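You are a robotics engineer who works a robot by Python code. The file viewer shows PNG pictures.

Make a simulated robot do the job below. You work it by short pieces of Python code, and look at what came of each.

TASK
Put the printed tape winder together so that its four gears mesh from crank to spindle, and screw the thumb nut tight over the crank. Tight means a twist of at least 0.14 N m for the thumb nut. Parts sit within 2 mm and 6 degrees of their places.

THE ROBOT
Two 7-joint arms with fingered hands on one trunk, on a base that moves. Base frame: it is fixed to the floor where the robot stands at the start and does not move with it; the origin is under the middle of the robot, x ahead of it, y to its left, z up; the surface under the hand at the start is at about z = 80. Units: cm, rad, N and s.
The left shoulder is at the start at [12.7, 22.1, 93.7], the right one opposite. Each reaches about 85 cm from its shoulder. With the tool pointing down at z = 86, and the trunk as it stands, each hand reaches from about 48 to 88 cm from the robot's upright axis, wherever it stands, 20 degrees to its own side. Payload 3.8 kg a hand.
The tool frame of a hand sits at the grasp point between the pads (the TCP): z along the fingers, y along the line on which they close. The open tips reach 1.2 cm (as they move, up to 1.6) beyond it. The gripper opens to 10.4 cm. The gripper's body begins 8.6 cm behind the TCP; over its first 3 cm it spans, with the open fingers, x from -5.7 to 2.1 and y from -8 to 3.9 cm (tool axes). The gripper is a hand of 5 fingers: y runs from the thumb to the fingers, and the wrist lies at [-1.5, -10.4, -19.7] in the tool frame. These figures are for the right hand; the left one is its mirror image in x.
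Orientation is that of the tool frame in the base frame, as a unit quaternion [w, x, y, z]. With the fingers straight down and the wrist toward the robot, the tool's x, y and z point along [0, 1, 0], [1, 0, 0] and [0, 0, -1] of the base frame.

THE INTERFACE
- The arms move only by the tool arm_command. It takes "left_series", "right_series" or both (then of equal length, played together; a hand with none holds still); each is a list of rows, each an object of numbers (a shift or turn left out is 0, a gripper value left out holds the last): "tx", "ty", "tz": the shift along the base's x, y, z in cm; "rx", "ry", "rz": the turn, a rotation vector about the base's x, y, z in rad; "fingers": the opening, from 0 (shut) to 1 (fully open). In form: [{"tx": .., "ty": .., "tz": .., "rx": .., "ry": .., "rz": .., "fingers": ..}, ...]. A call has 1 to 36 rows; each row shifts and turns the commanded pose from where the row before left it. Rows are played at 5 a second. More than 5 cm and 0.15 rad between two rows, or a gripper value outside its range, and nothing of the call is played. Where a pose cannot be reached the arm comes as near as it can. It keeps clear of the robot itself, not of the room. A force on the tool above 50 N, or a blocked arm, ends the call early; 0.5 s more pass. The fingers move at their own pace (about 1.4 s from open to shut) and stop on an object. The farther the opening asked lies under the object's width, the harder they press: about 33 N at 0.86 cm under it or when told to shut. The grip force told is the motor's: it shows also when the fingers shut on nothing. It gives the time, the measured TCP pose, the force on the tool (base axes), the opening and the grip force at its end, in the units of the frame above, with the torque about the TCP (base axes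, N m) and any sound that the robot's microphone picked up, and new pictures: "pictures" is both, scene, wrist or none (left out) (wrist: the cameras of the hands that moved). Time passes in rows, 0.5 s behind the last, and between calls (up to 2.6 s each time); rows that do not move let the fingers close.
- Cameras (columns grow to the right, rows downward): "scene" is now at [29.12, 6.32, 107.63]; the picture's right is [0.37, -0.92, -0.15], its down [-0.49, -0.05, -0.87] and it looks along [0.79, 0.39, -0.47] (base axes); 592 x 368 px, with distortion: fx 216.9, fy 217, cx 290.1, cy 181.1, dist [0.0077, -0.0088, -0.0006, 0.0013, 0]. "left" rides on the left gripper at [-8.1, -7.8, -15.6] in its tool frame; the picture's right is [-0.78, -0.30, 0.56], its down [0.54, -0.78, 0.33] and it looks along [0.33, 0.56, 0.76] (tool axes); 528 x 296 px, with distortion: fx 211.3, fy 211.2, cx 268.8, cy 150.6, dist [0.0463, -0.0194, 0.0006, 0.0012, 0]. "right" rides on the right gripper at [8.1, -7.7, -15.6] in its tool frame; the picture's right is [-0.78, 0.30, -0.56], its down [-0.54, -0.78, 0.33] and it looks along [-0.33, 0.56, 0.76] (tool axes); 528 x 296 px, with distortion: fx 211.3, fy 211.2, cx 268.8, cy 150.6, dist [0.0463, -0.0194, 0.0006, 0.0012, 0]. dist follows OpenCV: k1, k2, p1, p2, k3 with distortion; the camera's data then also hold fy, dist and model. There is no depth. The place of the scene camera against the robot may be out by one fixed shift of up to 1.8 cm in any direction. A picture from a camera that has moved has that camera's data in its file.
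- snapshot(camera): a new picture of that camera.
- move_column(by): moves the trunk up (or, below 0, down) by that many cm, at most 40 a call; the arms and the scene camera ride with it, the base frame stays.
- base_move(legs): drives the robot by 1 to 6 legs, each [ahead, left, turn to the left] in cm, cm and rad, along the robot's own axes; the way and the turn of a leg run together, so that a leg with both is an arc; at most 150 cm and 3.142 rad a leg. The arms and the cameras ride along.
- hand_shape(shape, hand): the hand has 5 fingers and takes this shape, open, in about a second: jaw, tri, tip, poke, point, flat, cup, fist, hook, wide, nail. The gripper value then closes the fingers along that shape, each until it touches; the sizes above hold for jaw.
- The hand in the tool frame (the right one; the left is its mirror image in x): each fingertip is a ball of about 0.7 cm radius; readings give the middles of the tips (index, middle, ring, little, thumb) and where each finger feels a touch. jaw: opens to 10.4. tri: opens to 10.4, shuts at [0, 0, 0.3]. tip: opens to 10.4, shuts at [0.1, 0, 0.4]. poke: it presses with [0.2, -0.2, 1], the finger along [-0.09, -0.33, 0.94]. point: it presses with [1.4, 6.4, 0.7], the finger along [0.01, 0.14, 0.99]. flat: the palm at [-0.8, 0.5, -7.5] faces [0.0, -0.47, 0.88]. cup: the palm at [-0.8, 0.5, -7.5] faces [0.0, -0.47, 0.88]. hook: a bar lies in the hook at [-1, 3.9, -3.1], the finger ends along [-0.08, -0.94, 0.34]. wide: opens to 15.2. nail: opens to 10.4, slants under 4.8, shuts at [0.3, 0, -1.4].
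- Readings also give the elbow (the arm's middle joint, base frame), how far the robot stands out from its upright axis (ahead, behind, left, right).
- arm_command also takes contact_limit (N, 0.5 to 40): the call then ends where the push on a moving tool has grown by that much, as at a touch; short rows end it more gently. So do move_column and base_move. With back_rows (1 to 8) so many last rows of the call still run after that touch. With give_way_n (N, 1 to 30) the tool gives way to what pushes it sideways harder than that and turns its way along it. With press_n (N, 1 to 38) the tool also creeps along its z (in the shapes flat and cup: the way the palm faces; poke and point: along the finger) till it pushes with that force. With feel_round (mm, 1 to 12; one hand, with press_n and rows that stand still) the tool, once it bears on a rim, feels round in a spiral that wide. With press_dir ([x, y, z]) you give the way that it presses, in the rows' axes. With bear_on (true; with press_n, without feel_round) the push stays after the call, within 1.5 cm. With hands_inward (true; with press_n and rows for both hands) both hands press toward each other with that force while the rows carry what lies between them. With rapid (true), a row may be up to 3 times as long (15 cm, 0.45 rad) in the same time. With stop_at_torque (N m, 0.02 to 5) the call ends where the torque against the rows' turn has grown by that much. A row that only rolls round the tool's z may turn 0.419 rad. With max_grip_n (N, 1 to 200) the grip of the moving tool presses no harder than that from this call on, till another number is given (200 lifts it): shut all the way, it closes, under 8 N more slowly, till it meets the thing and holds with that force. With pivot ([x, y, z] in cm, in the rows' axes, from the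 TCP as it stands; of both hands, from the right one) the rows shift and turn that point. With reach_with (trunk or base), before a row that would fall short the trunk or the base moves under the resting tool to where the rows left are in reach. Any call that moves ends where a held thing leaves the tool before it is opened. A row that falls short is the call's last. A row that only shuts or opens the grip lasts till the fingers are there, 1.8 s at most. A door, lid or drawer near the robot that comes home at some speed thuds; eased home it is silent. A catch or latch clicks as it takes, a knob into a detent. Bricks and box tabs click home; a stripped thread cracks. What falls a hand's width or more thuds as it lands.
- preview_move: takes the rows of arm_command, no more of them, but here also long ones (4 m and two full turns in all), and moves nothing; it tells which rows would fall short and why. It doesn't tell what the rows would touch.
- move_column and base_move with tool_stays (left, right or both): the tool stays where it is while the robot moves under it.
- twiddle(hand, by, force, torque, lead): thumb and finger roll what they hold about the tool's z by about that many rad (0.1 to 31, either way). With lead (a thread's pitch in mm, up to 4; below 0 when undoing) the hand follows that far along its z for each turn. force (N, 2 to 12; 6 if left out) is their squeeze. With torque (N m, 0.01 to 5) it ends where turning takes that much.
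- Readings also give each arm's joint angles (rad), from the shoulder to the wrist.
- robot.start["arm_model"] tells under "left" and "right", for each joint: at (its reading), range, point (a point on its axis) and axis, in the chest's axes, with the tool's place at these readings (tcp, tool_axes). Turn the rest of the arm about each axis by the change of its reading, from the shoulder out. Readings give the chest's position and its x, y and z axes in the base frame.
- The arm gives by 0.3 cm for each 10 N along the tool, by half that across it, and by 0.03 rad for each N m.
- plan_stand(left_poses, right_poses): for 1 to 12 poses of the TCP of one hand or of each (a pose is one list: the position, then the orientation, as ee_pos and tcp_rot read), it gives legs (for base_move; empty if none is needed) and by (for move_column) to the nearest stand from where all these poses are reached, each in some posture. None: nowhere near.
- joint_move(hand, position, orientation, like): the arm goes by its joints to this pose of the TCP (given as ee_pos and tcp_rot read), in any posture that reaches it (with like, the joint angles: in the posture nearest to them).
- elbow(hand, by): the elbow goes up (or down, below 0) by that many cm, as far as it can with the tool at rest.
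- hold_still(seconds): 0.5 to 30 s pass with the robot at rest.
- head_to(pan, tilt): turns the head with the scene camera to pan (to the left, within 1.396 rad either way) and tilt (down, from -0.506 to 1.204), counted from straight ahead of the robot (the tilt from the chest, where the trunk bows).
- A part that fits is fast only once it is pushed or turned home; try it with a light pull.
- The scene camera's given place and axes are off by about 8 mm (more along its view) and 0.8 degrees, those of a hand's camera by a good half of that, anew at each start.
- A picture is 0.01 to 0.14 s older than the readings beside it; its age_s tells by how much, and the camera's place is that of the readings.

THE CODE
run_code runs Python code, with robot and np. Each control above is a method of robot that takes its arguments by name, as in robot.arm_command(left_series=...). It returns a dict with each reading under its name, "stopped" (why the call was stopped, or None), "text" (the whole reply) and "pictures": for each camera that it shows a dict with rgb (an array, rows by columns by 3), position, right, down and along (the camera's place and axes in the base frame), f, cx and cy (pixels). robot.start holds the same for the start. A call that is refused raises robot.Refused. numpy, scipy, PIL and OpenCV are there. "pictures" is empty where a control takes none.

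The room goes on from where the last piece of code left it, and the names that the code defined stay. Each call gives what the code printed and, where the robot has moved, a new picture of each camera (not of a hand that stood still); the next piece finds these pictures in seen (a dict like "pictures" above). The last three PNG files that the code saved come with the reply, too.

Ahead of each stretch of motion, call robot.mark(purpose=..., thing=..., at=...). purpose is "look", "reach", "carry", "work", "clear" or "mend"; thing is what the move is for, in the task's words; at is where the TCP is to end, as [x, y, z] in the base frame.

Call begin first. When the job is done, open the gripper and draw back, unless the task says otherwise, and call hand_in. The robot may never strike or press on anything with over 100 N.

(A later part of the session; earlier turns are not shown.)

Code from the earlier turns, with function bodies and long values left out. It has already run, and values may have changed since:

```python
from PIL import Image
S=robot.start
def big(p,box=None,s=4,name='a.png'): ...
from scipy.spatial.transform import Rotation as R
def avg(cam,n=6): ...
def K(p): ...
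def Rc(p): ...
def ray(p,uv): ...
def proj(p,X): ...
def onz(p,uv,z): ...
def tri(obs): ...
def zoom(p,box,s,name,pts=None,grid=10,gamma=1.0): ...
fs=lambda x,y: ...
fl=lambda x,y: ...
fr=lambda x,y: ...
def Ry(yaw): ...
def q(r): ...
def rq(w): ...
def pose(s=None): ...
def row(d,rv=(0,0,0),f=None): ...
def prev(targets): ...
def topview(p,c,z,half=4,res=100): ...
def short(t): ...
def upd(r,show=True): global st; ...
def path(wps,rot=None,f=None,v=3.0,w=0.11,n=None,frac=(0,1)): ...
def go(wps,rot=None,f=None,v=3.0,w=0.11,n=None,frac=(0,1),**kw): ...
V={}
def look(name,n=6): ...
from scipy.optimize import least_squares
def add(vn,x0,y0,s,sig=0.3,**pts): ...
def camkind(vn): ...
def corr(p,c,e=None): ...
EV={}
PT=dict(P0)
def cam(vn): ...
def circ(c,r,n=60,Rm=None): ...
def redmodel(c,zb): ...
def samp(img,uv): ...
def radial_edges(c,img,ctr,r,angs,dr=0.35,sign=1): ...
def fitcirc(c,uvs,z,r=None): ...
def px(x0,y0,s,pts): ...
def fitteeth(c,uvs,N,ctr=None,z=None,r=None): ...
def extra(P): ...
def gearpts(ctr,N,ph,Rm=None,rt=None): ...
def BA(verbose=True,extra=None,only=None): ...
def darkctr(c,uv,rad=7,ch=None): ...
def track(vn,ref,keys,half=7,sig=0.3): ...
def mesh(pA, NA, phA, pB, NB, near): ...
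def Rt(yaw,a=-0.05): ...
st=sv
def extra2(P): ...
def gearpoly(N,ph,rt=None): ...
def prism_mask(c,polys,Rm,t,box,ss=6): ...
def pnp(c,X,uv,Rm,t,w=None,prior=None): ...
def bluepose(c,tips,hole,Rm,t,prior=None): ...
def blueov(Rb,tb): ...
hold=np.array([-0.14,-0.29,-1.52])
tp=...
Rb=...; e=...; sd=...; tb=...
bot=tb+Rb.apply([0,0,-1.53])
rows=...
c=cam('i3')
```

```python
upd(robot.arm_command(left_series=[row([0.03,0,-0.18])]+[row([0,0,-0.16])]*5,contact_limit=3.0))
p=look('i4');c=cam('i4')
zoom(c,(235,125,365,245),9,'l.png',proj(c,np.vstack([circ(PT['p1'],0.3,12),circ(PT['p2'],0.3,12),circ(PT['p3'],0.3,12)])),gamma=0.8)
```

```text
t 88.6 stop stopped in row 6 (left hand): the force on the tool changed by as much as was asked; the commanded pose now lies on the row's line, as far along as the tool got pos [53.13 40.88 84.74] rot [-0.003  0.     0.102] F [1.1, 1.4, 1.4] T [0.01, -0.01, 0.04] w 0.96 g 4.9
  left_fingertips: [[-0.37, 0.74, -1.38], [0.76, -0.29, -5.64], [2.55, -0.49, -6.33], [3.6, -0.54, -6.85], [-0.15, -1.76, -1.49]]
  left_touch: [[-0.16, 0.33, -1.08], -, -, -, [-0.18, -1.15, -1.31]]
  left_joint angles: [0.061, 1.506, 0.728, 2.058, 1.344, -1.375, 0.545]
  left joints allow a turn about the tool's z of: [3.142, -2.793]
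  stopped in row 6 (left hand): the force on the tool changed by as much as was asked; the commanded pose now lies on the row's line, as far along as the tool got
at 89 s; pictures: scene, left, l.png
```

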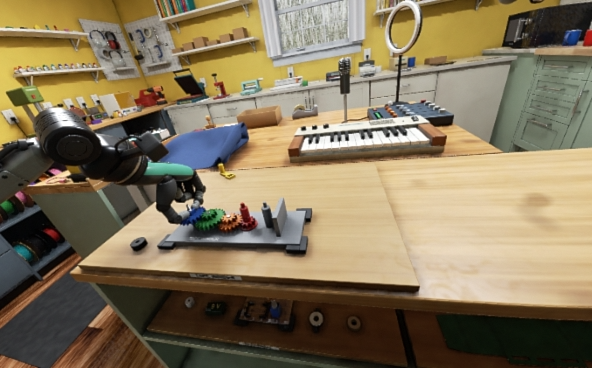

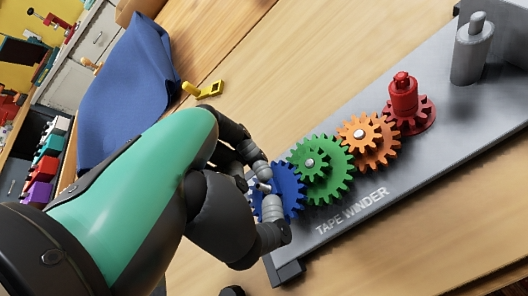

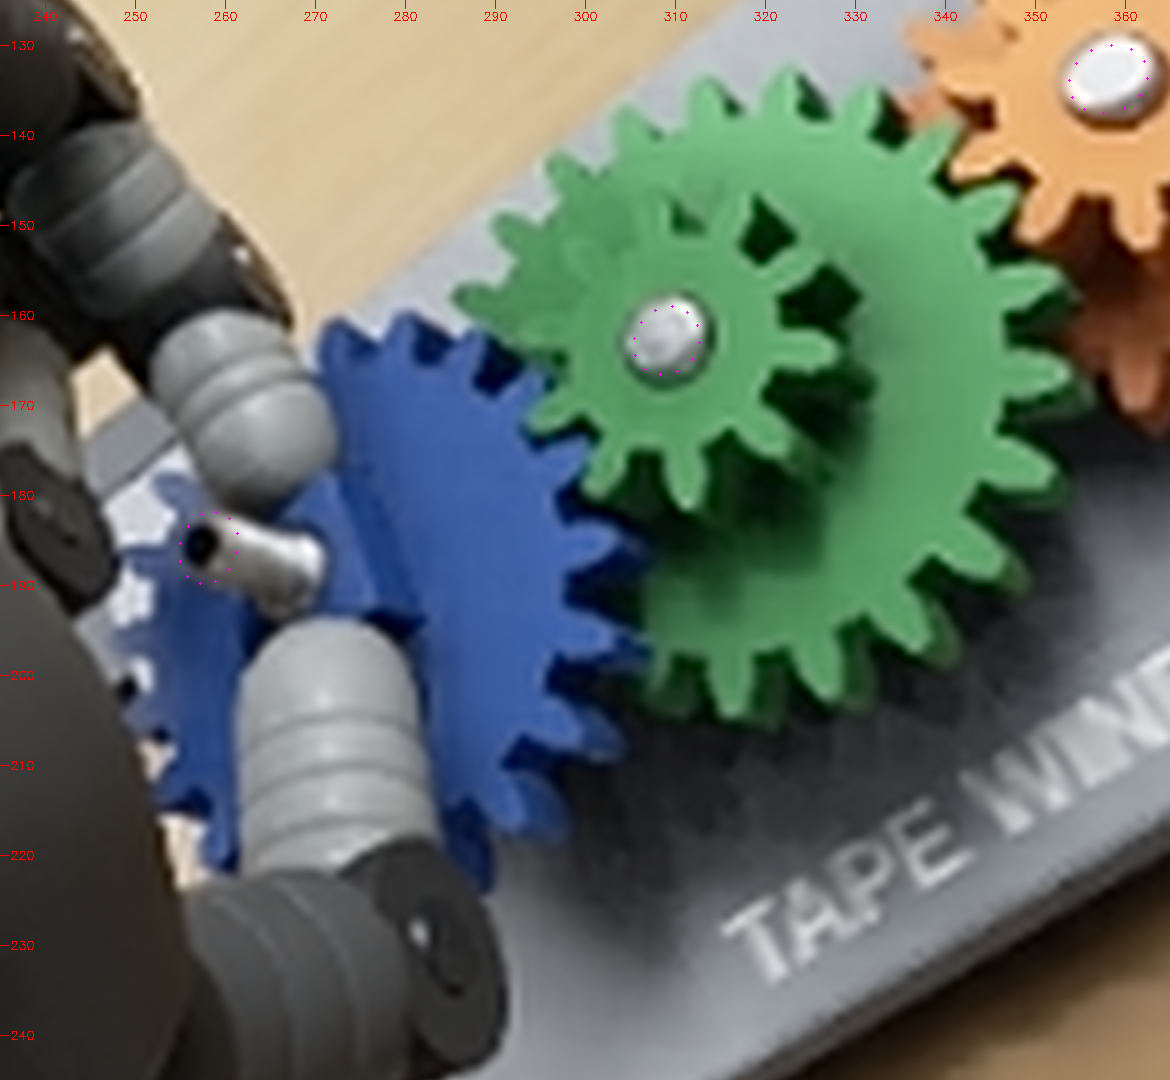

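```python
robot.mark(purpose='clear',thing='blue crank gear',at=[53.8,41,88.3])
upd(robot.arm_command(left_series=[row([0,0,0.1],f=0.2),row([0,0,0.3],f=0.2),row([0,0,1.0],f=0.24),row([0.1,0,1.3],f=0.31),row([0.5,0.1,0.9])]))
p=look('i5');c=cam('i5')
zoom(c,(245,140,355,240),10,'l.png',proj(c,np.vstack([circ(PT['p1'],0.3,12),circ(PT['p2'],0.3,12)])),gamma=0.8)
c=cam('c1');zc=PT['crankhole'][2];print(PT['crankhole'],PT['knob'])
for pts in ([(825,118),(835,300),(612,388),(628,212)],[(790,172),(785,282),(652,338),(655,225)]):
    cs=np.array([onz(c,u,zc) for u in px(250,30,14,pts)]);print(cs.mean(0))
    for i in range(4):
        d=cs[(i+1)%4]-cs[i];print(' ',np.linalg.norm(d).round(2),(np.arctan2(d[1],d[0])%(np.pi/2)).round(3))
d=PT['knob']-PT['crankhole'];print(np.linalg.norm(d[:2]),np.arctan2(d[1],d[0]))
ims=[topview(cam(v),PT['crankhole']+[0.7,1.8,0],zc,4,70) for v in('c2','a2')]
Image.fromarray(np.hstack(ims)).save('r.png')
zoom(cam('c3'),(255,0,330,50),14,'s.png')
```

```text
t 90.1 stop None pos [53.79 40.92 88.28] rot [-0.004  0.001  0.102] F [0.4, -0.5, 0.1] T [-0.03, 0.01, -0.02] w 3.41 g 0.1
  left_fingertips: [[-0.26, 2.34, -1.43], [0.79, -0.39, -4.81], [2.32, -0.79, -5.78], [3.57, -0.89, -6.41], [-0.06, -2.54, -1.55]]
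  left_joint angles: [0.094, 1.6, 0.749, 1.991, 1.433, -1.395, 0.538]
  left joints allow a turn about the tool's z of: [2.618, -2.618]
[74.75119128 48.3391116  82.01006251] [76.31557967 52.21323898 84.63131916]
[74.67809483 48.30811942 82.01006251]
  2.37 1.268
  2.41 1.157
  2.24 1.169
  2.18 1.21
[74.7099909  48.33281825 82.01006251]
  1.38 1.191
  1.45 1.179
  1.47 1.223
  1.5 1.117
4.178058631401901 1.187014889456578
at 90 s; pictures: scene, left, l.png, r.png, s.png
```

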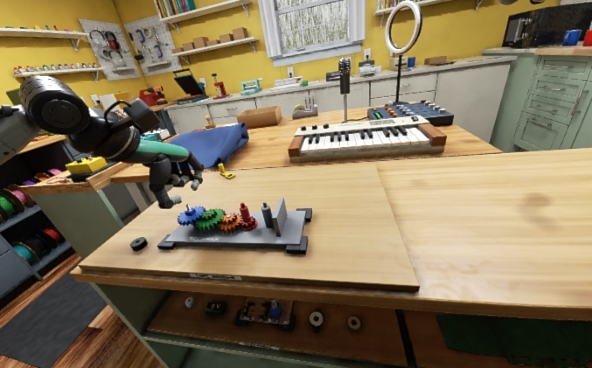

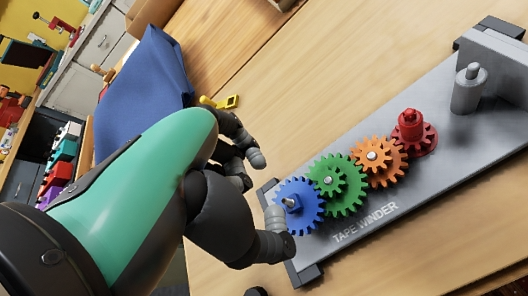

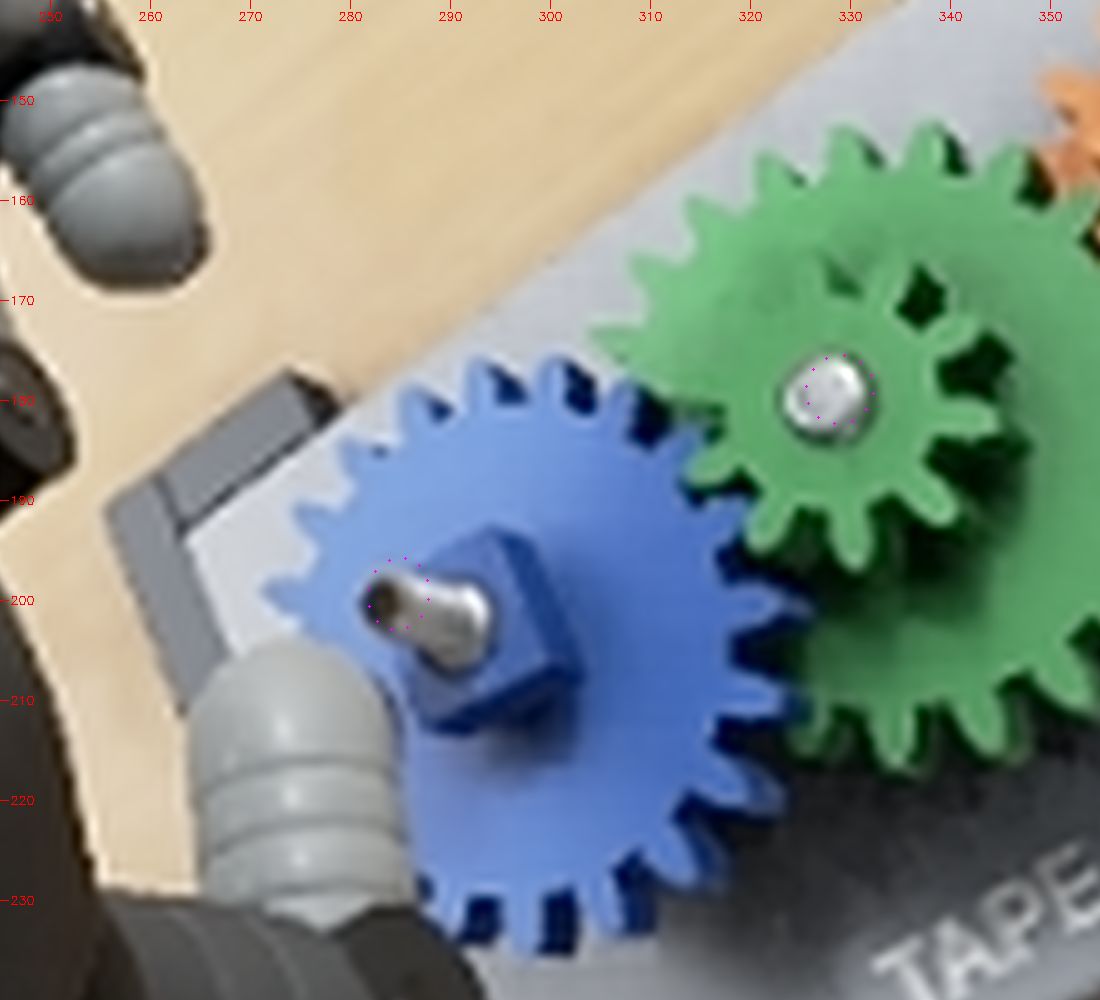

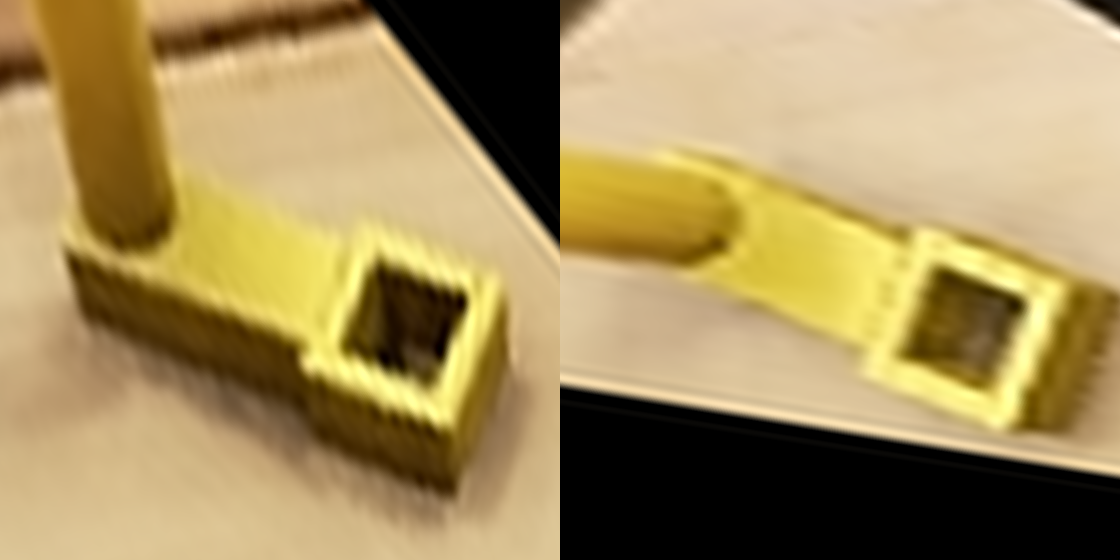

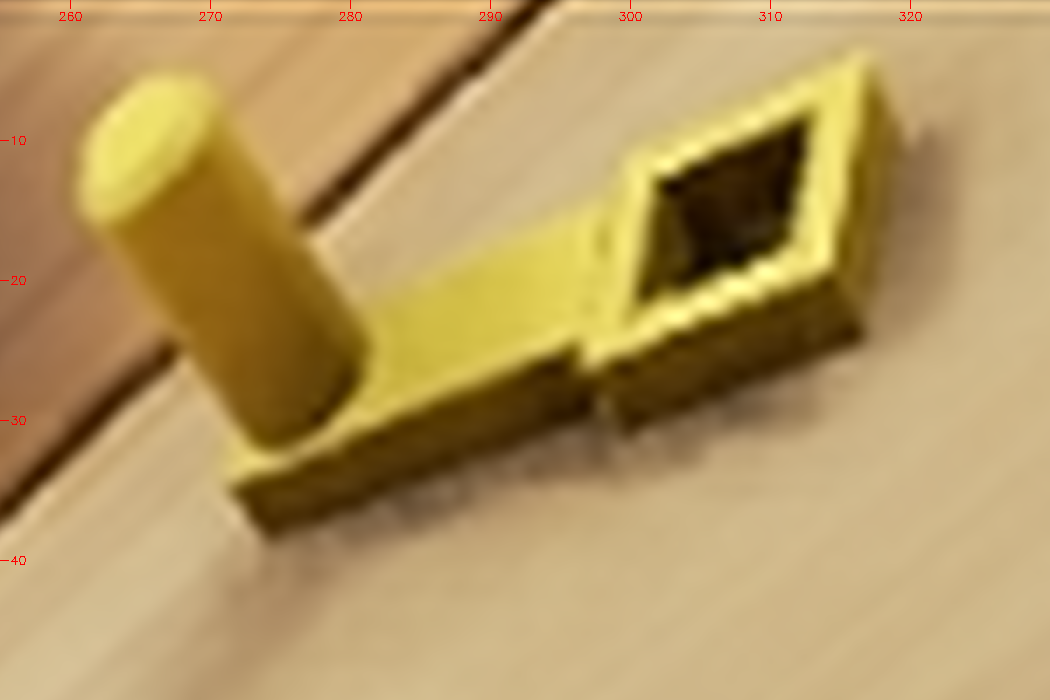

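```python
track('i5','i1',['cFL','p2','p3','red4','roller'],half=4)
add('i5',245,140,10,0.4,p1=(383,601))
yaw=-0.381;ck=np.array([74.71,48.33,82.01])
T=ck-Ry(yaw).apply([-0.4,-0.3,0]);T[2]=82.0;print(T)
rows=path([[62,43.5,88],[72.5,47.4,85.2],T+[0,0,1.2],T],yaw,f=0.33,v=2.4,frac=(0,0.8))
print(short(robot.preview_move(left_series=rows)['text']))
robot.mark(purpose='reach',thing='crank',at=[T[0],T[1],80.6])
upd(robot.arm_command(left_series=rows))
p=look('j1');c=cam('j1')
def sqpts(h,n=6):
    t=np.linspace(-h,h,n,endpoint=False);o=np.full(n,h)
    return np.vstack([np.c_[t,-o],np.c_[o,t],np.c_[-t,o],np.c_[-o,-t]])
def crankov(Rk,t):
    A=np.vstack([sqpts(1.15),sqpts(0.725,4)]);return Rk.apply(np.vstack([np.c_[A,np.zeros(len(A))],np.c_[sqpts(1.15,1),np.full(4,-0.75)],circ([0,4.18,2.62],0.65,16),circ([0,4.18,-0.1],0.65,16)]))+t
zoom(c,(215,140,325,240),10,'l.png',proj(c,crankov(R.from_rotvec([0,0,yaw]),ck)),gamma=0.8)
```

```text
cFL [-1.07  0.32] 0.963
p2 [-1.43  0.78] 0.971
p3 [-1.54  0.83] 0.973
red4 [-2.51  1.16] 0.981
roller [-3.06  1.22] 0.984
[75.13722755 48.58976262 82.        ]
left hand would fall short: row 13 (row 13: joint 2 at its end (1 is at the shoulder); short by 0.8 cm and 0.0 rad; the last pose is in reach with the trunk moved by -5.0 cm; with reach_with the robot looks for a place from which 
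t 93.2 stop None pos [74.55 48.3  83.83] rot [ 0.001 -0.001 -0.384] F [0.0, -0.3, 0.5] T [-0.01, -0.01, -0.01] w 3.48 g 0.2
  left_fingertips: [[-0.22, 2.5, -1.41], [0.79, -0.37, -4.72], [2.33, -0.69, -5.54], [3.6, -0.93, -6.12], [-0.06, -2.54, -1.55]]
  left_joint angles: [-0.913, 2.557, 1.052, 0.175, 2.45, -1.258, -0.869]
  left hand out of reach, approached as far as the arm can: row 13 (row 13: joint 2 at its end (1 is at the shoulder); short by 0.8 cm and 0.0 rad)
  left joints allow a turn about the tool's z of: [0.0, 0.0]
at 93 s; pictures: scene, left, l.png
```

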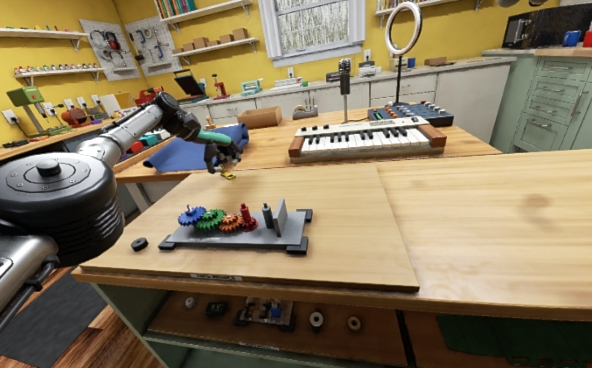

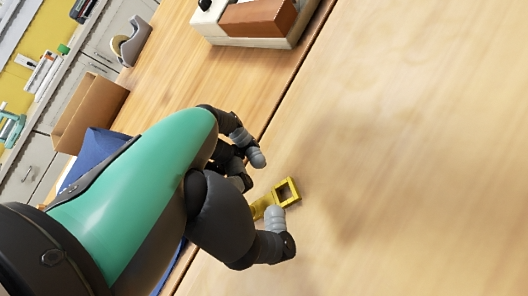

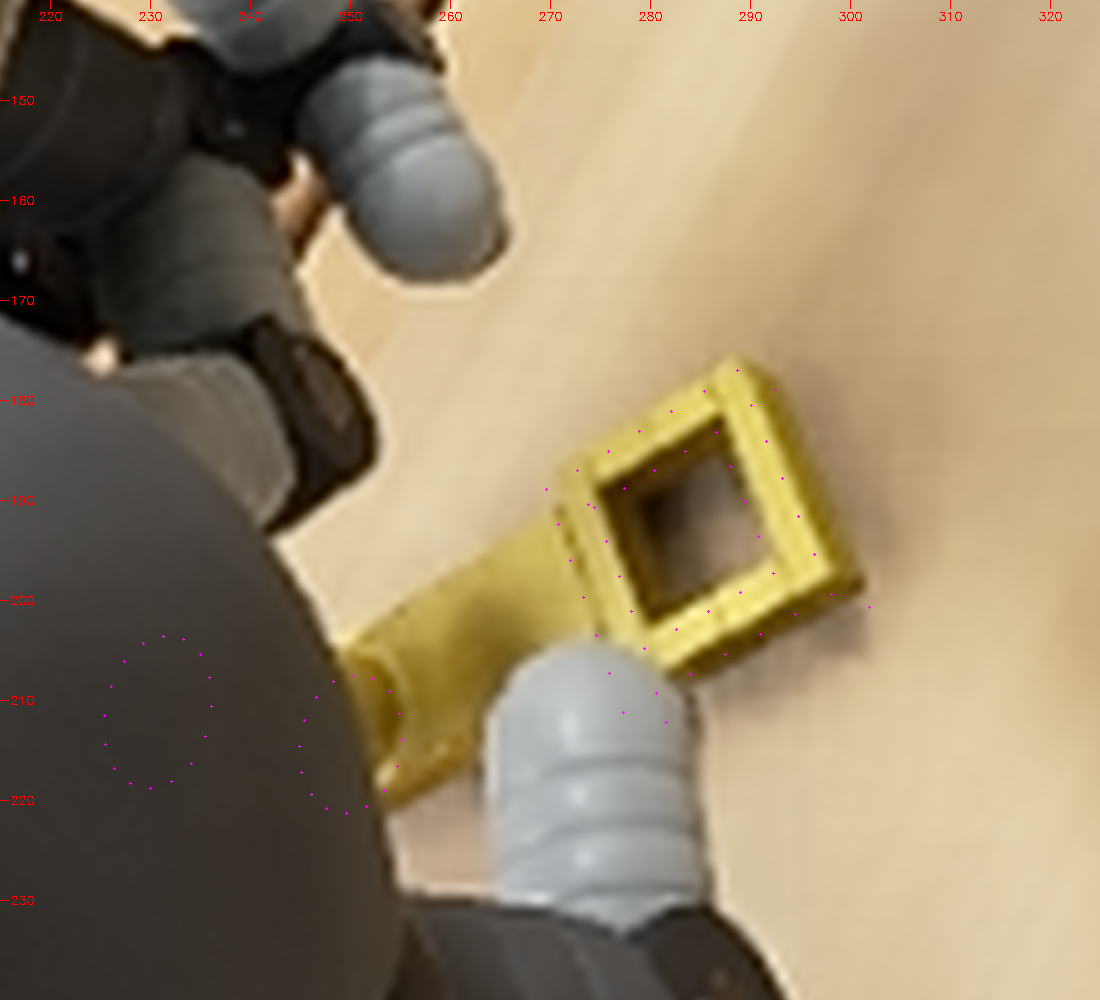

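```python
poses=[list(P)+q(Ry(y)) for P,y in [([75.2,48.6,80.4],-0.381),([75.2,48.6,84],-0.381),([53.1,40.9,85],0.1),([53.1,40.9,89],0.1),([46.3,49.8,80.5],0.1)]]
print(robot.plan_stand(left_poses=poses)['text'])
print(robot.plan_stand(left_poses=poses[:2])['text'])
print(prev([([75.15,48.6,80.4],-0.381)]))
print(st['trunk travel left (down, up)'],st['stands out'],st['chest position'],st['left_elbow'])
```

```text
legs: [[15.0, 0.0, 0.0]]
by: 0.0
legs: [[15.0, 7.5, 0.0]]
by: 0.0
every row is in reach
left fingertips at the last pose, as now bent (base frame): [[77.4, 47.5, 81.8], [75.1, 49.5, 85.2], [75.4, 51.1, 86.0], [75.7, 52.3, 86.7], [72.8, 49.5, 82.0]]
[-5.1, 40.6] [80.8, 31.8, 59.3, 37.3] [8.14, 1.33, 95.76] [38.08, 35.99, 98.34]
at 93 s; pictures: scene
```

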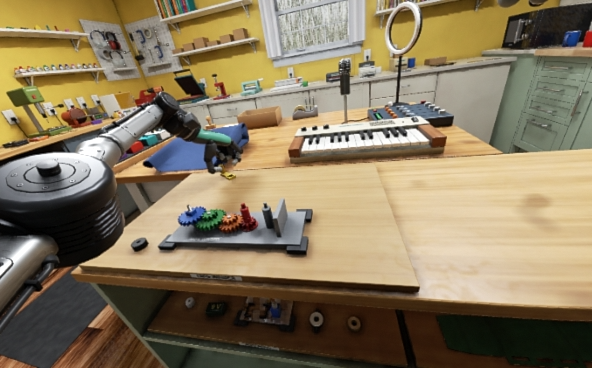

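```python
robot.mark(purpose='reach',thing='crank',at=[75.14,48.59,80.6])
upd(robot.move_column(by=-4,tool_stays='left'))
print(st['chest position'],st['right_ee_pos'],st['left_elbow'])
print(short(prev([([75.15,48.6,82],-0.381),([75.15,48.6,80.4],-0.381),([75.15,48.6,83],-0.381),([62,43.5,88.5],-0.1),([53.1,40.9,89],0.1),([53.1,40.9,84.5],0.1),([53.1,40.9,89],0.1),([46.3,49.8,84],0.1),([46.3,49.8,80.5],0.1)])))
p=look('j2');c=cam('j2')
zoom(c,(235,150,315,230),13,'l.png',proj(c,crankov(R.from_rotvec([0,0,yaw]),ck)),gamma=0.8)
```

```text
t 96.9 stop None pos [74.71 48.23 83.76] rot [-0.001 -0.001 -0.384] F [-0.6, 1.2, -0.4] T [-0.03, -0.04, 0.0] w 3.48 g 0.1
  left_fingertips: [[-0.22, 2.5, -1.41], [0.79, -0.37, -4.72], [2.33, -0.69, -5.54], [3.6, -0.93, -6.12], [-0.06, -2.54, -1.55]]
  left_joint angles: [-0.937, 2.583, 1.567, 0.099, 1.962, -1.318, -0.874]
  left hand out of reach, approached as far as the arm can: row 1
[8.69, 1.34, 94.86] [45.94, -1.29, 109.52] [38.78, 34.91, 98.13]
every row is in reach
at 97 s; pictures: scene, right, l.png
```

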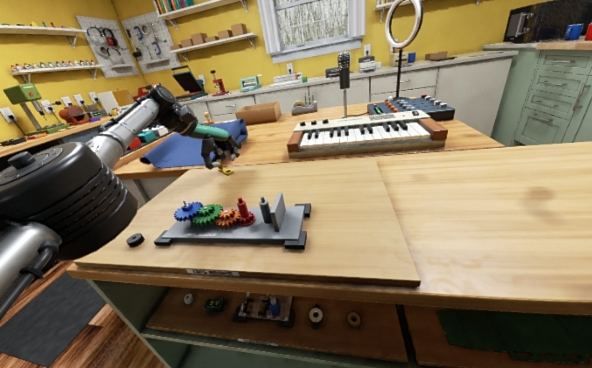

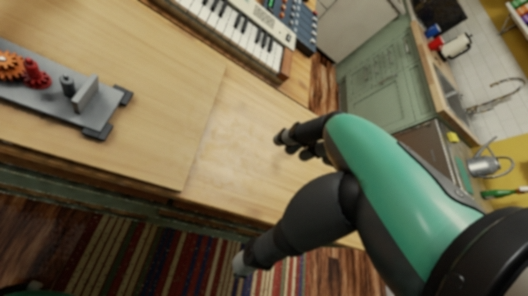

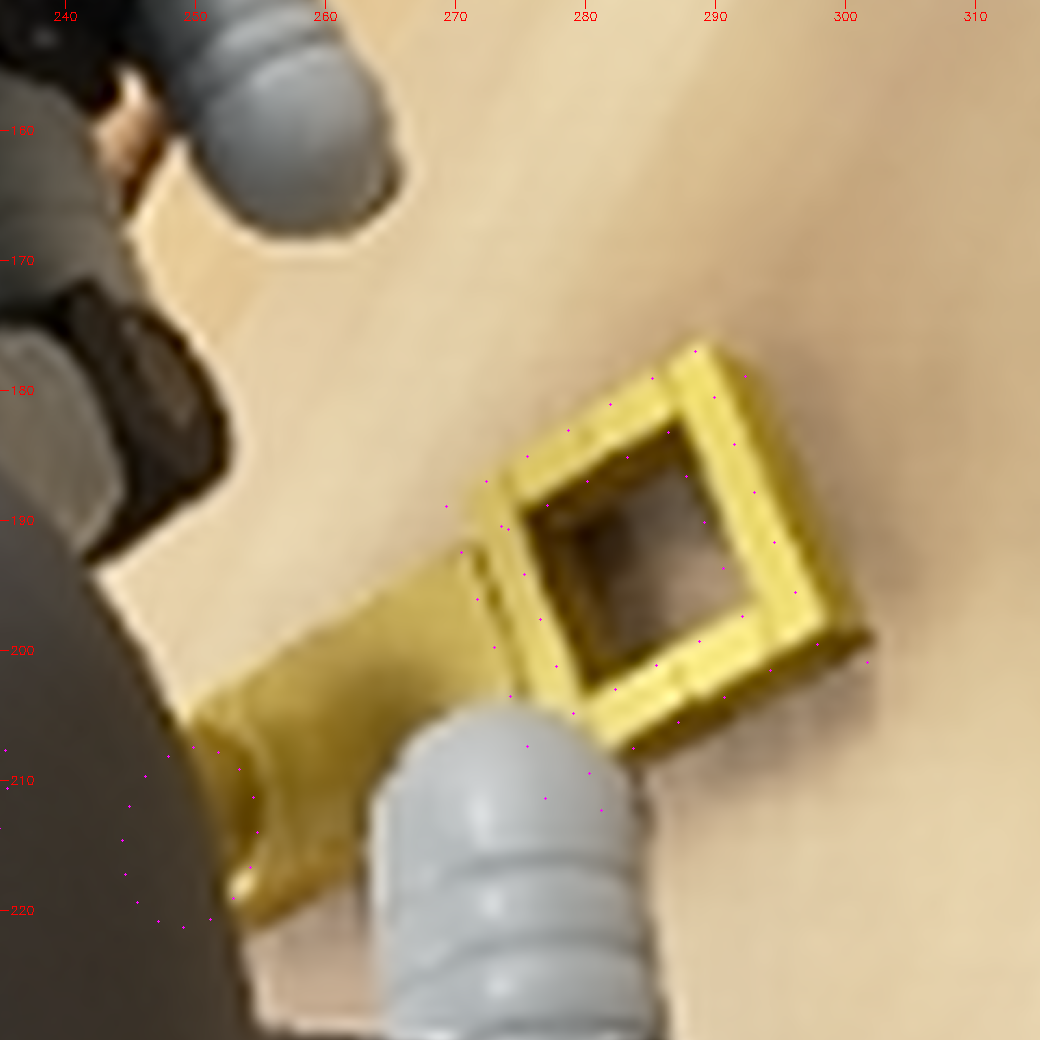

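```python
AM=S['arm_model']['left'];q0=np.array(AM['at']);PTS=np.array(AM['point']);AX=np.array(AM['axis']);RG=np.array(AM['range'])
def fk(qq,cp,ca):
    p=np.array(AM['tcp'],float);Rm=R.from_matrix(np.array(AM['tool_axes']).T)
    for i in range(6,-1,-1):
        r=R.from_rotvec(AX[i]/np.linalg.norm(AX[i])*(qq[i]-q0[i]));p=PTS[i]+r.apply(p-PTS[i]);Rm=r*Rm
    C=R.from_matrix(np.array(ca).T);return np.array(cp)+C.apply(p),C*Rm
print(fk(st['left_joint angles'],st['chest position'],st['chest axes'])[0],st['left_ee_pos'],st['chest axes'],st['trunk travel left (down, up)'],st['robot x, y, heading'])
def ik(P,Rm,qs,shift=(0,0,0),m=0.0):
    cp=np.array(st['chest position'])+shift
    def f(x):
        p,r=fk(x,cp,st['chest axes']);return np.r_[p-P,(r*Rm.inv()).as_rotvec()*30,(x-qs)*0.02]
    so=least_squares(f,np.clip(qs,RG[:,0]+m+1e-3,RG[:,1]-m-1e-3),bounds=(RG[:,0]+m,RG[:,1]-m));return so.x.round(2),np.linalg.norm(so.fun[:6]).round(2)
qc=np.array(st['left_joint angles'])
for sh in((0,0,0),(3,0,0),(5,0,0),(4,3,0),(7,0,0)):
    for P in([74.7,48.23,83.76],[75.15,48.6,80.5]):
        print(sh,P,ik(np.array(P),Ry(-0.381),qc,sh,0.05),ik(np.array(P),Ry(-0.381),np.array([-0.6,2.1,1.1,0.8,2,-1.2,-0.5]),sh,0.05))
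```

```text
[75.39721267 47.20784626 83.62704335] [74.71, 48.23, 83.76] [[0.9083, -0.0057, -0.4183], [0.0, 0.9999, -0.0136], [0.4183, 0.0124, 0.9082]] [-4.5, 41.2] [-0.11, 0.04, -0.0]
(0, 0, 0) [74.7, 48.23, 83.76] (array([-0.93,  2.52,  1.57,  0.18,  1.96, -1.31, -0.85]), np.float64(0.16)) (array([-0.87,  2.43,  1.27,  0.35,  2.21, -1.24, -0.8 ]), np.float64(0.0))
(0, 0, 0) [75.15, 48.6, 80.5] (array([-1.  ,  2.52,  1.58,  0.17,  1.99, -1.27, -0.89]), np.float64(0.07)) (array([-0.95,  2.45,  1.29,  0.3 ,  2.23, -1.21, -0.85]), np.float64(0.0))
(3, 0, 0) [74.7, 48.23, 83.76] (array([-0.92,  2.52,  1.57,  0.13,  1.97, -1.38, -0.89]), np.float64(2.16)) (array([-0.74,  2.19,  1.18,  0.78,  2.15, -1.15, -0.64]), np.float64(0.0))
(3, 0, 0) [75.15, 48.6, 80.5] (array([-0.99,  2.52,  1.57,  0.12,  2.01, -1.34, -0.93]), np.float64(2.08)) (array([-0.81,  2.19,  1.19,  0.77,  2.17, -1.09, -0.67]), np.float64(0.0))
(5, 0, 0) [74.7, 48.23, 83.76] (array([-0.91,  2.52,  1.57,  0.09,  1.97, -1.43, -0.92]), np.float64(3.45)) (array([-0.68,  2.09,  1.15,  0.95,  2.1 , -1.13, -0.58]), np.float64(0.0))
(5, 0, 0) [75.15, 48.6, 80.5] (array([-0.98,  2.52,  1.57,  0.08,  2.01, -1.38, -0.96]), np.float64(3.38)) (array([-0.75,  2.09,  1.15,  0.94,  2.13, -1.07, -0.61]), np.float64(0.0))
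(4, 3, 0) [74.7, 48.23, 83.76] (array([-0.89,  2.09,  1.53,  1.01,  1.86, -1.19, -0.45]), np.float64(0.0)) (array([-0.67,  2.12,  1.14,  1.01,  2.08, -1.09, -0.5 ]), np.float64(0.0))
(4, 3, 0) [75.15, 48.6, 80.5] (array([-0.98,  2.52,  1.58,  0.19,  1.98, -1.35, -0.86]), np.float64(4.03)) (array([-0.74,  2.11,  1.14,  1.  ,  2.1 , -1.03, -0.53]), np.float64(0.0))
(7, 0, 0) [74.7, 48.23, 83.76] (array([-0.91,  2.51,  1.69,  0.08,  1.86, -1.47, -0.93]), np.float64(4.74)) (array([-0.62,  2.01,  1.13,  1.08,  2.05, -1.12, -0.53]), np.float64(0.0))
(7, 0, 0) [75.15, 48.6, 80.5] (array([-0.98,  2.5 ,  1.69,  0.08,  1.9 , -1.42, -0.97]), np.float64(4.69)) (array([-0.69,  2.  ,  1.12,  1.07,  2.08, -1.06, -0.57]), np.float64(0.0))
at 97 s; pictures: none, as the robot has not moved
```

```python
c=cam('j2')
def crankpose(c,inner,outer,Rk,t,prior):
    M=[];U=[]
    for pts,hh in((inner,0.725),(outer,1.15)):
        C=np.c_[sqpts(hh,1),np.zeros(4)];pr=proj(c,Rk.apply(C)+t)
        for u in pts:M.append(C[np.argmin(np.linalg.norm(pr-u,axis=1))]);U.append(u)
    return pnp(c,np.array(M),np.array(U),Rk,t,prior=prior)
Rk,tk,e,sd=crankpose(c,px(235,150,13,[(683,419),(760,603),(585,697),(518,513)]),px(235,150,13,[(705,340),(826,620),(462,490)]),R.from_rotvec([0,0,-0.381]),ck,np.array([0,0,100,1000,1000,0]))
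print(Rk.as_rotvec(),tk,e,c['rot'].inv().apply(tk-c['tcp']))
yaw=Rk.as_rotvec()[2]
T=tk-Ry(yaw).apply([-0.35,-0.2,0]);T[2]=81.9;print(T)
rows=path([T],yaw,n=5)+[row([0,0,-0.3])]*5
print(short(robot.preview_move(left_series=rows)['text']))
print(short(robot.preview_move(left_series=rows+[row([0,0,0.8])]*2+[row([-0.6,-0.2,0.4])]*4+[row([-2,-0.7,0.6])]*8)['text']))
```

```text
[-0.00000031  0.00000377 -0.38073731] [74.70821344 48.18465351 82.00991931] 0.2282600070995728 [-0.04075235  0.01243999  1.7501504 ]
[75.0239534  48.43526931 81.9       ]
every row is in reach
every row is in reach
at 97 s; pictures: scene
```

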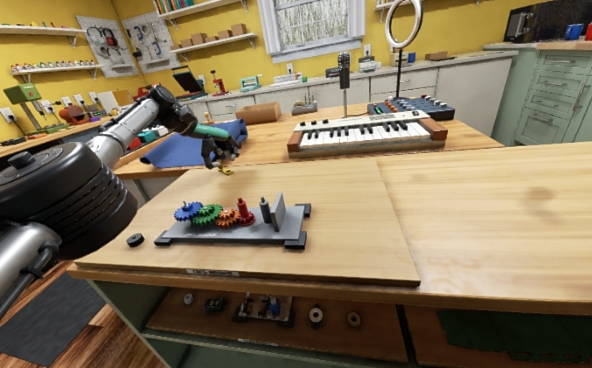

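```python
rows=path([T+[0,0,0.6],T],yaw,n=5)+[row([0,0,-0.35])]*2+[row([0,0,-0.2])]*5
upd(robot.arm_command(left_series=rows,contact_limit=2.5))
p=look('j3');c=cam('j3');print(c['rot'].inv().apply(tk-c['tcp']))
zoom(c,(225,140,315,230),12,'l.png',proj(c,crankov(Rk,tk)),gamma=0.8)
```

```text
t 99.8 stop stopped in row 12 (left hand): the force on the tool changed by as much as was asked; the commanded pose now lies on the row's line, as far along as the tool got pos [74.93 48.57 80.84] rot [ 0.004 -0.001 -0.384] F [-0.7, 0.4, -0.6] T [0.01, 0.0, 0.0] w 3.48 g 0.1
  left_fingertips: [[-0.22, 2.5, -1.41], [0.79, -0.37, -4.72], [2.33, -0.69, -5.54], [3.6, -0.76, -6.21], [-0.06, -2.54, -1.55]]
  left_joint angles: [-0.976, 2.447, 1.513, 0.351, 1.998, -1.222, -0.787]
  left joints allow a turn about the tool's z of: [0.0, -1.571]
  stopped in row 12 (left hand): the force on the tool changed by as much as was asked; the commanded pose now lies on the row's line, as far along as the tool got
[-0.43519351 -0.06048424 -1.17189618]
at 100 s; pictures: scene, left, l.png
```

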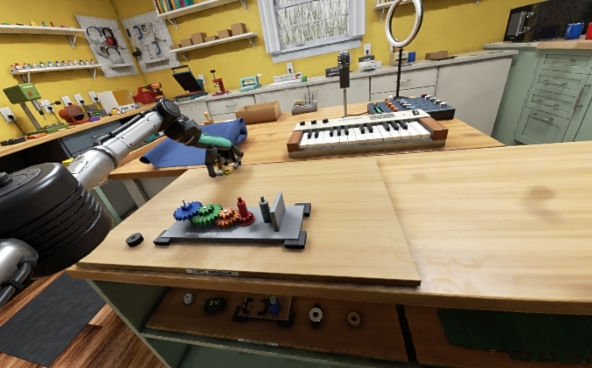

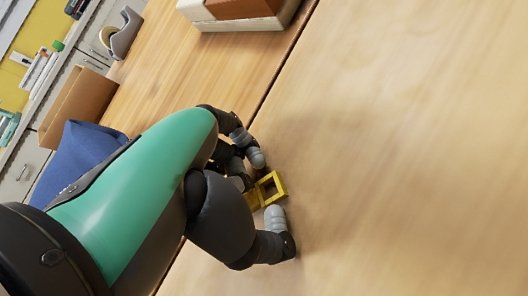

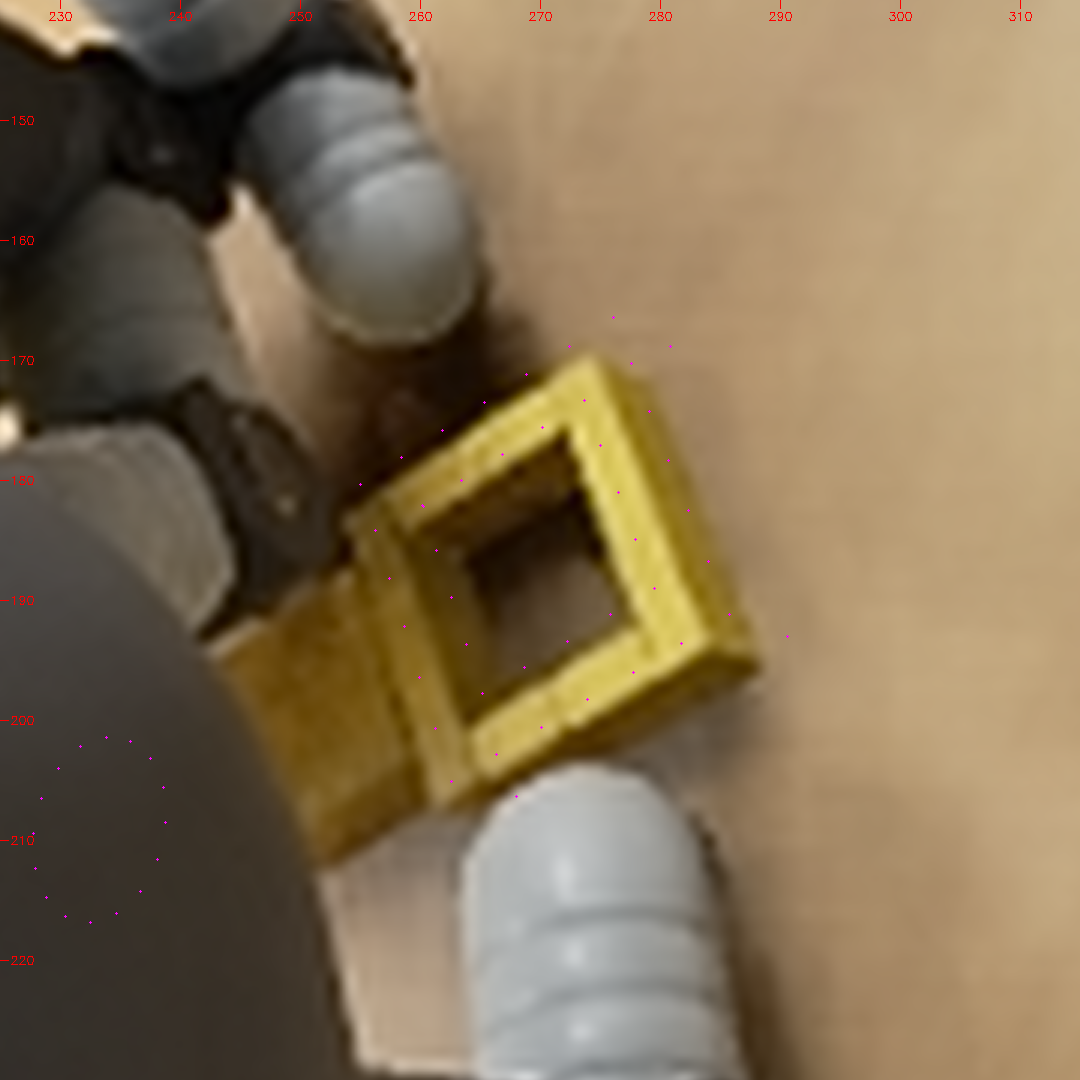

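```python
upd(robot.arm_command(left_series=[row([0.1,0.25,0]),row([0,0,0]),row([0,0,0]),row([0,0,0]),row([0,0,0],f=0.0),row([0,0,0]),row([0,0,0])],max_grip_n=5,press_n=3))
p=look('j4');c=cam('j4');print(c['rot'].inv().apply(tk-c['tcp']))
zoom(c,(225,140,315,230),12,'l.png',proj(c,crankov(Rk,tk)),gamma=0.8)
V['s6']=avg('scene');zoom(cam('s6'),(195,135,255,185),18,'s.png',gamma=0.7)
```

```text
t 102.5 stop None pos [75.14 48.64 80.77] rot [ 0.001 -0.001 -0.384] F [-0.3, 0.9, 2.8] T [-0.03, 0.02, 0.0] w 1.81 g 4.8
  left_mean force: [-0.18, -0.02, 2.8]
  left_fingertips: [[-0.31, 1.63, -1.4], [0.79, -0.32, -5.57], [2.47, -0.58, -6.17], [3.56, -0.7, -6.83], [-0.3, -1.82, -1.53]]
  left_touch: [[-0.07, 1.06, -1.11], -, -, -, [0.01, -1.23, -0.93]]
  left_joint angles: [-0.984, 2.499, 1.524, 0.246, 2.011, -1.241, -0.836]
  left joints allow a turn about the tool's z of: [0.0, 0.0]
[-0.58194646 -0.22822016 -1.24114215]
at 102 s; pictures: scene, left, l.png, s.png
```

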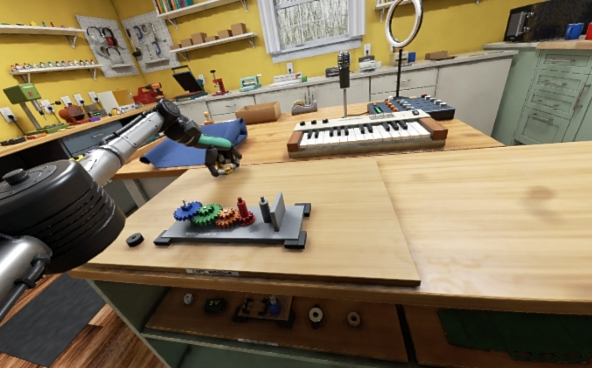

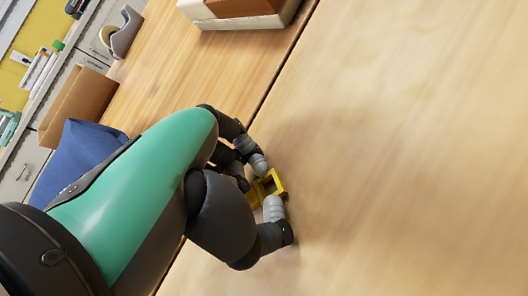

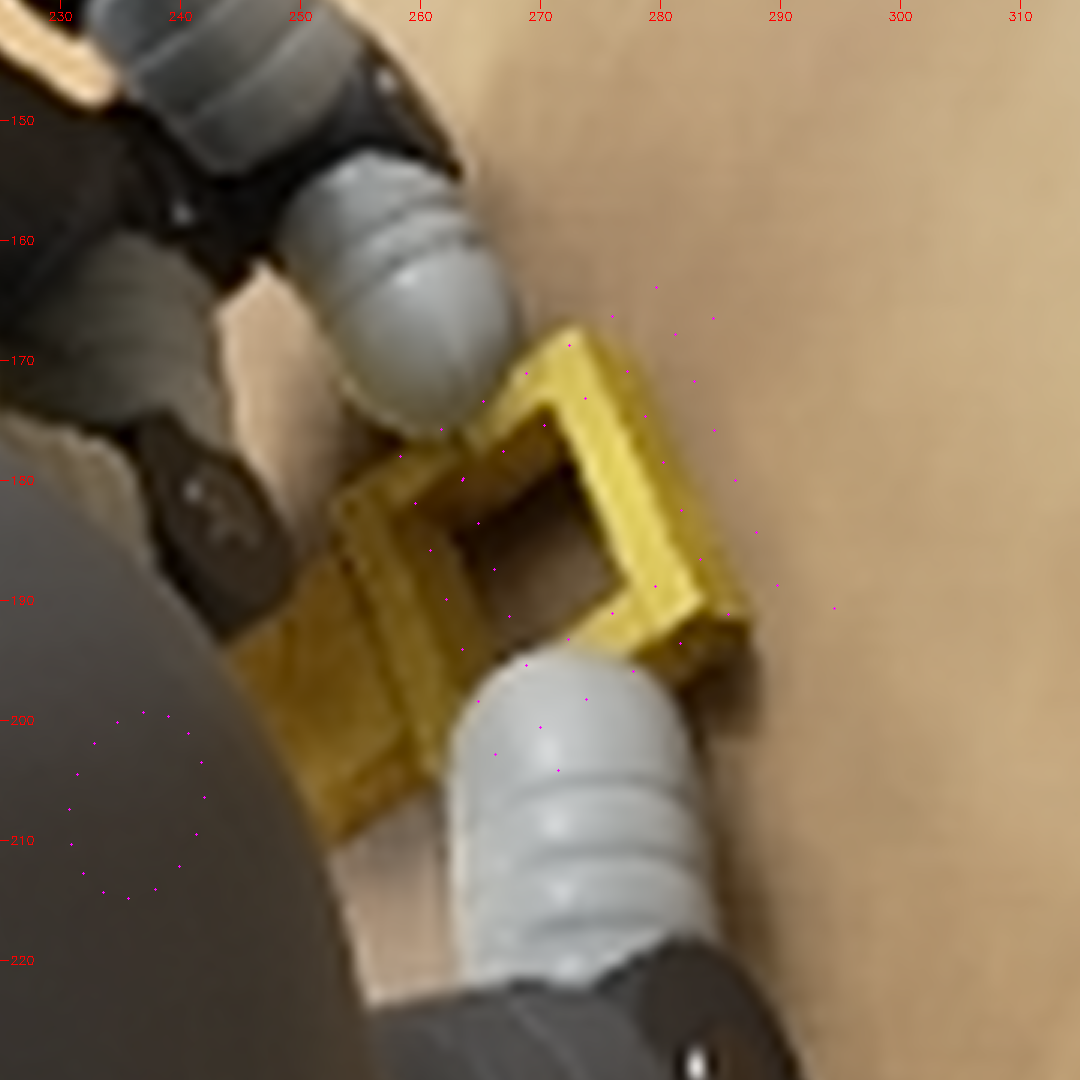

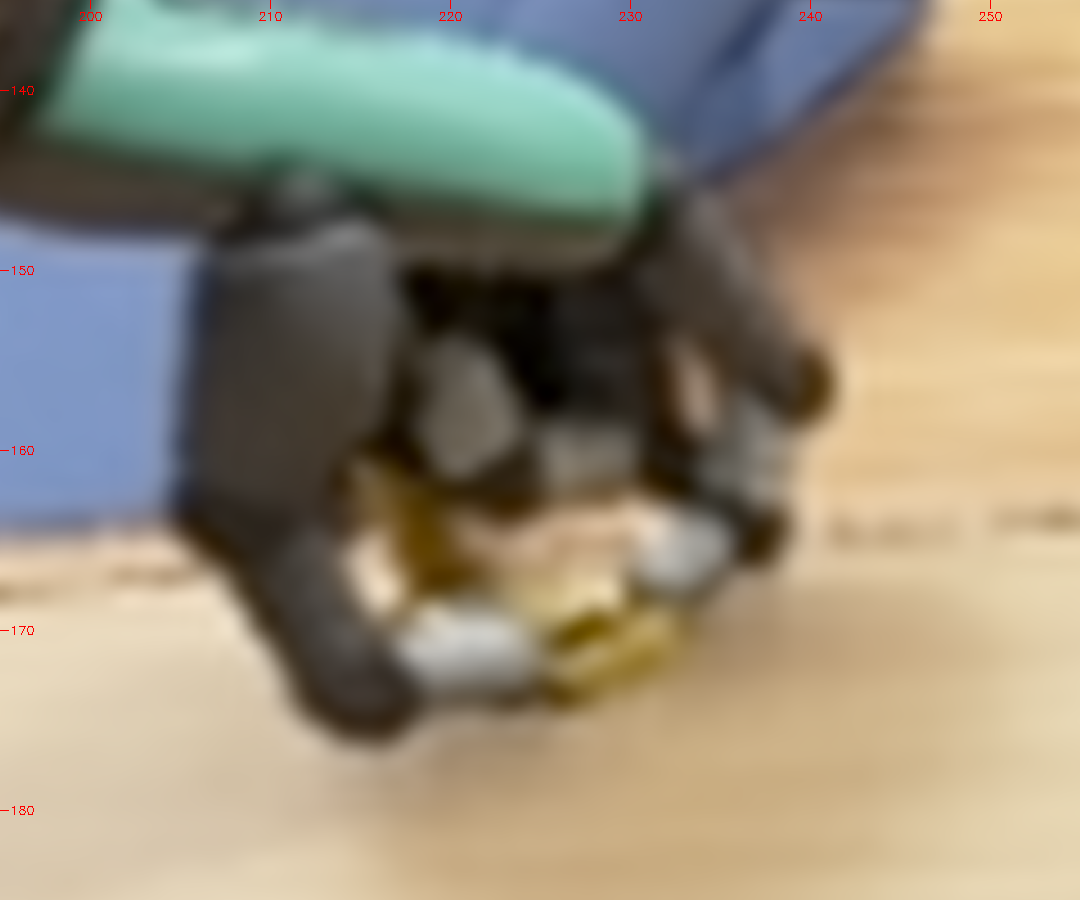

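```python
robot.mark(purpose='carry',thing='crank',at=[53.0,40.7,84.9])
upd(robot.arm_command(left_series=[row([0,0,0.8]),row([-0.2,-0.08,0.8])]))
p=look('j5');c=cam('j5')
zoom(c,(225,140,315,230),12,'l.png',gamma=0.7)
V['s7']=avg('scene');zoom(cam('s7'),(195,135,255,185),18,'s.png',gamma=0.7)
```

```text
t 103.3 stop None pos [74.97 48.47 82.2 ] rot [ 0.003  0.    -0.387] F [-0.8, 0.0, -0.2] T [0.01, 0.03, 0.01] w 1.77 g 4.7
  left_fingertips: [[-0.31, 1.63, -1.4], [0.75, -0.29, -5.65], [2.52, -0.5, -6.36], [3.7, -0.58, -6.97], [-0.24, -1.81, -1.5]]
  left_touch: [[-0.07, 1.03, -0.93], -, -, -, [-0.08, -1.16, -0.97]]
  left_joint angles: [-0.956, 2.491, 1.515, 0.267, 2.0, -1.258, -0.815]
  left joints allow a turn about the tool's z of: [0.0, -1.571]
at 103 s; pictures: scene, left, l.png, s.png
```

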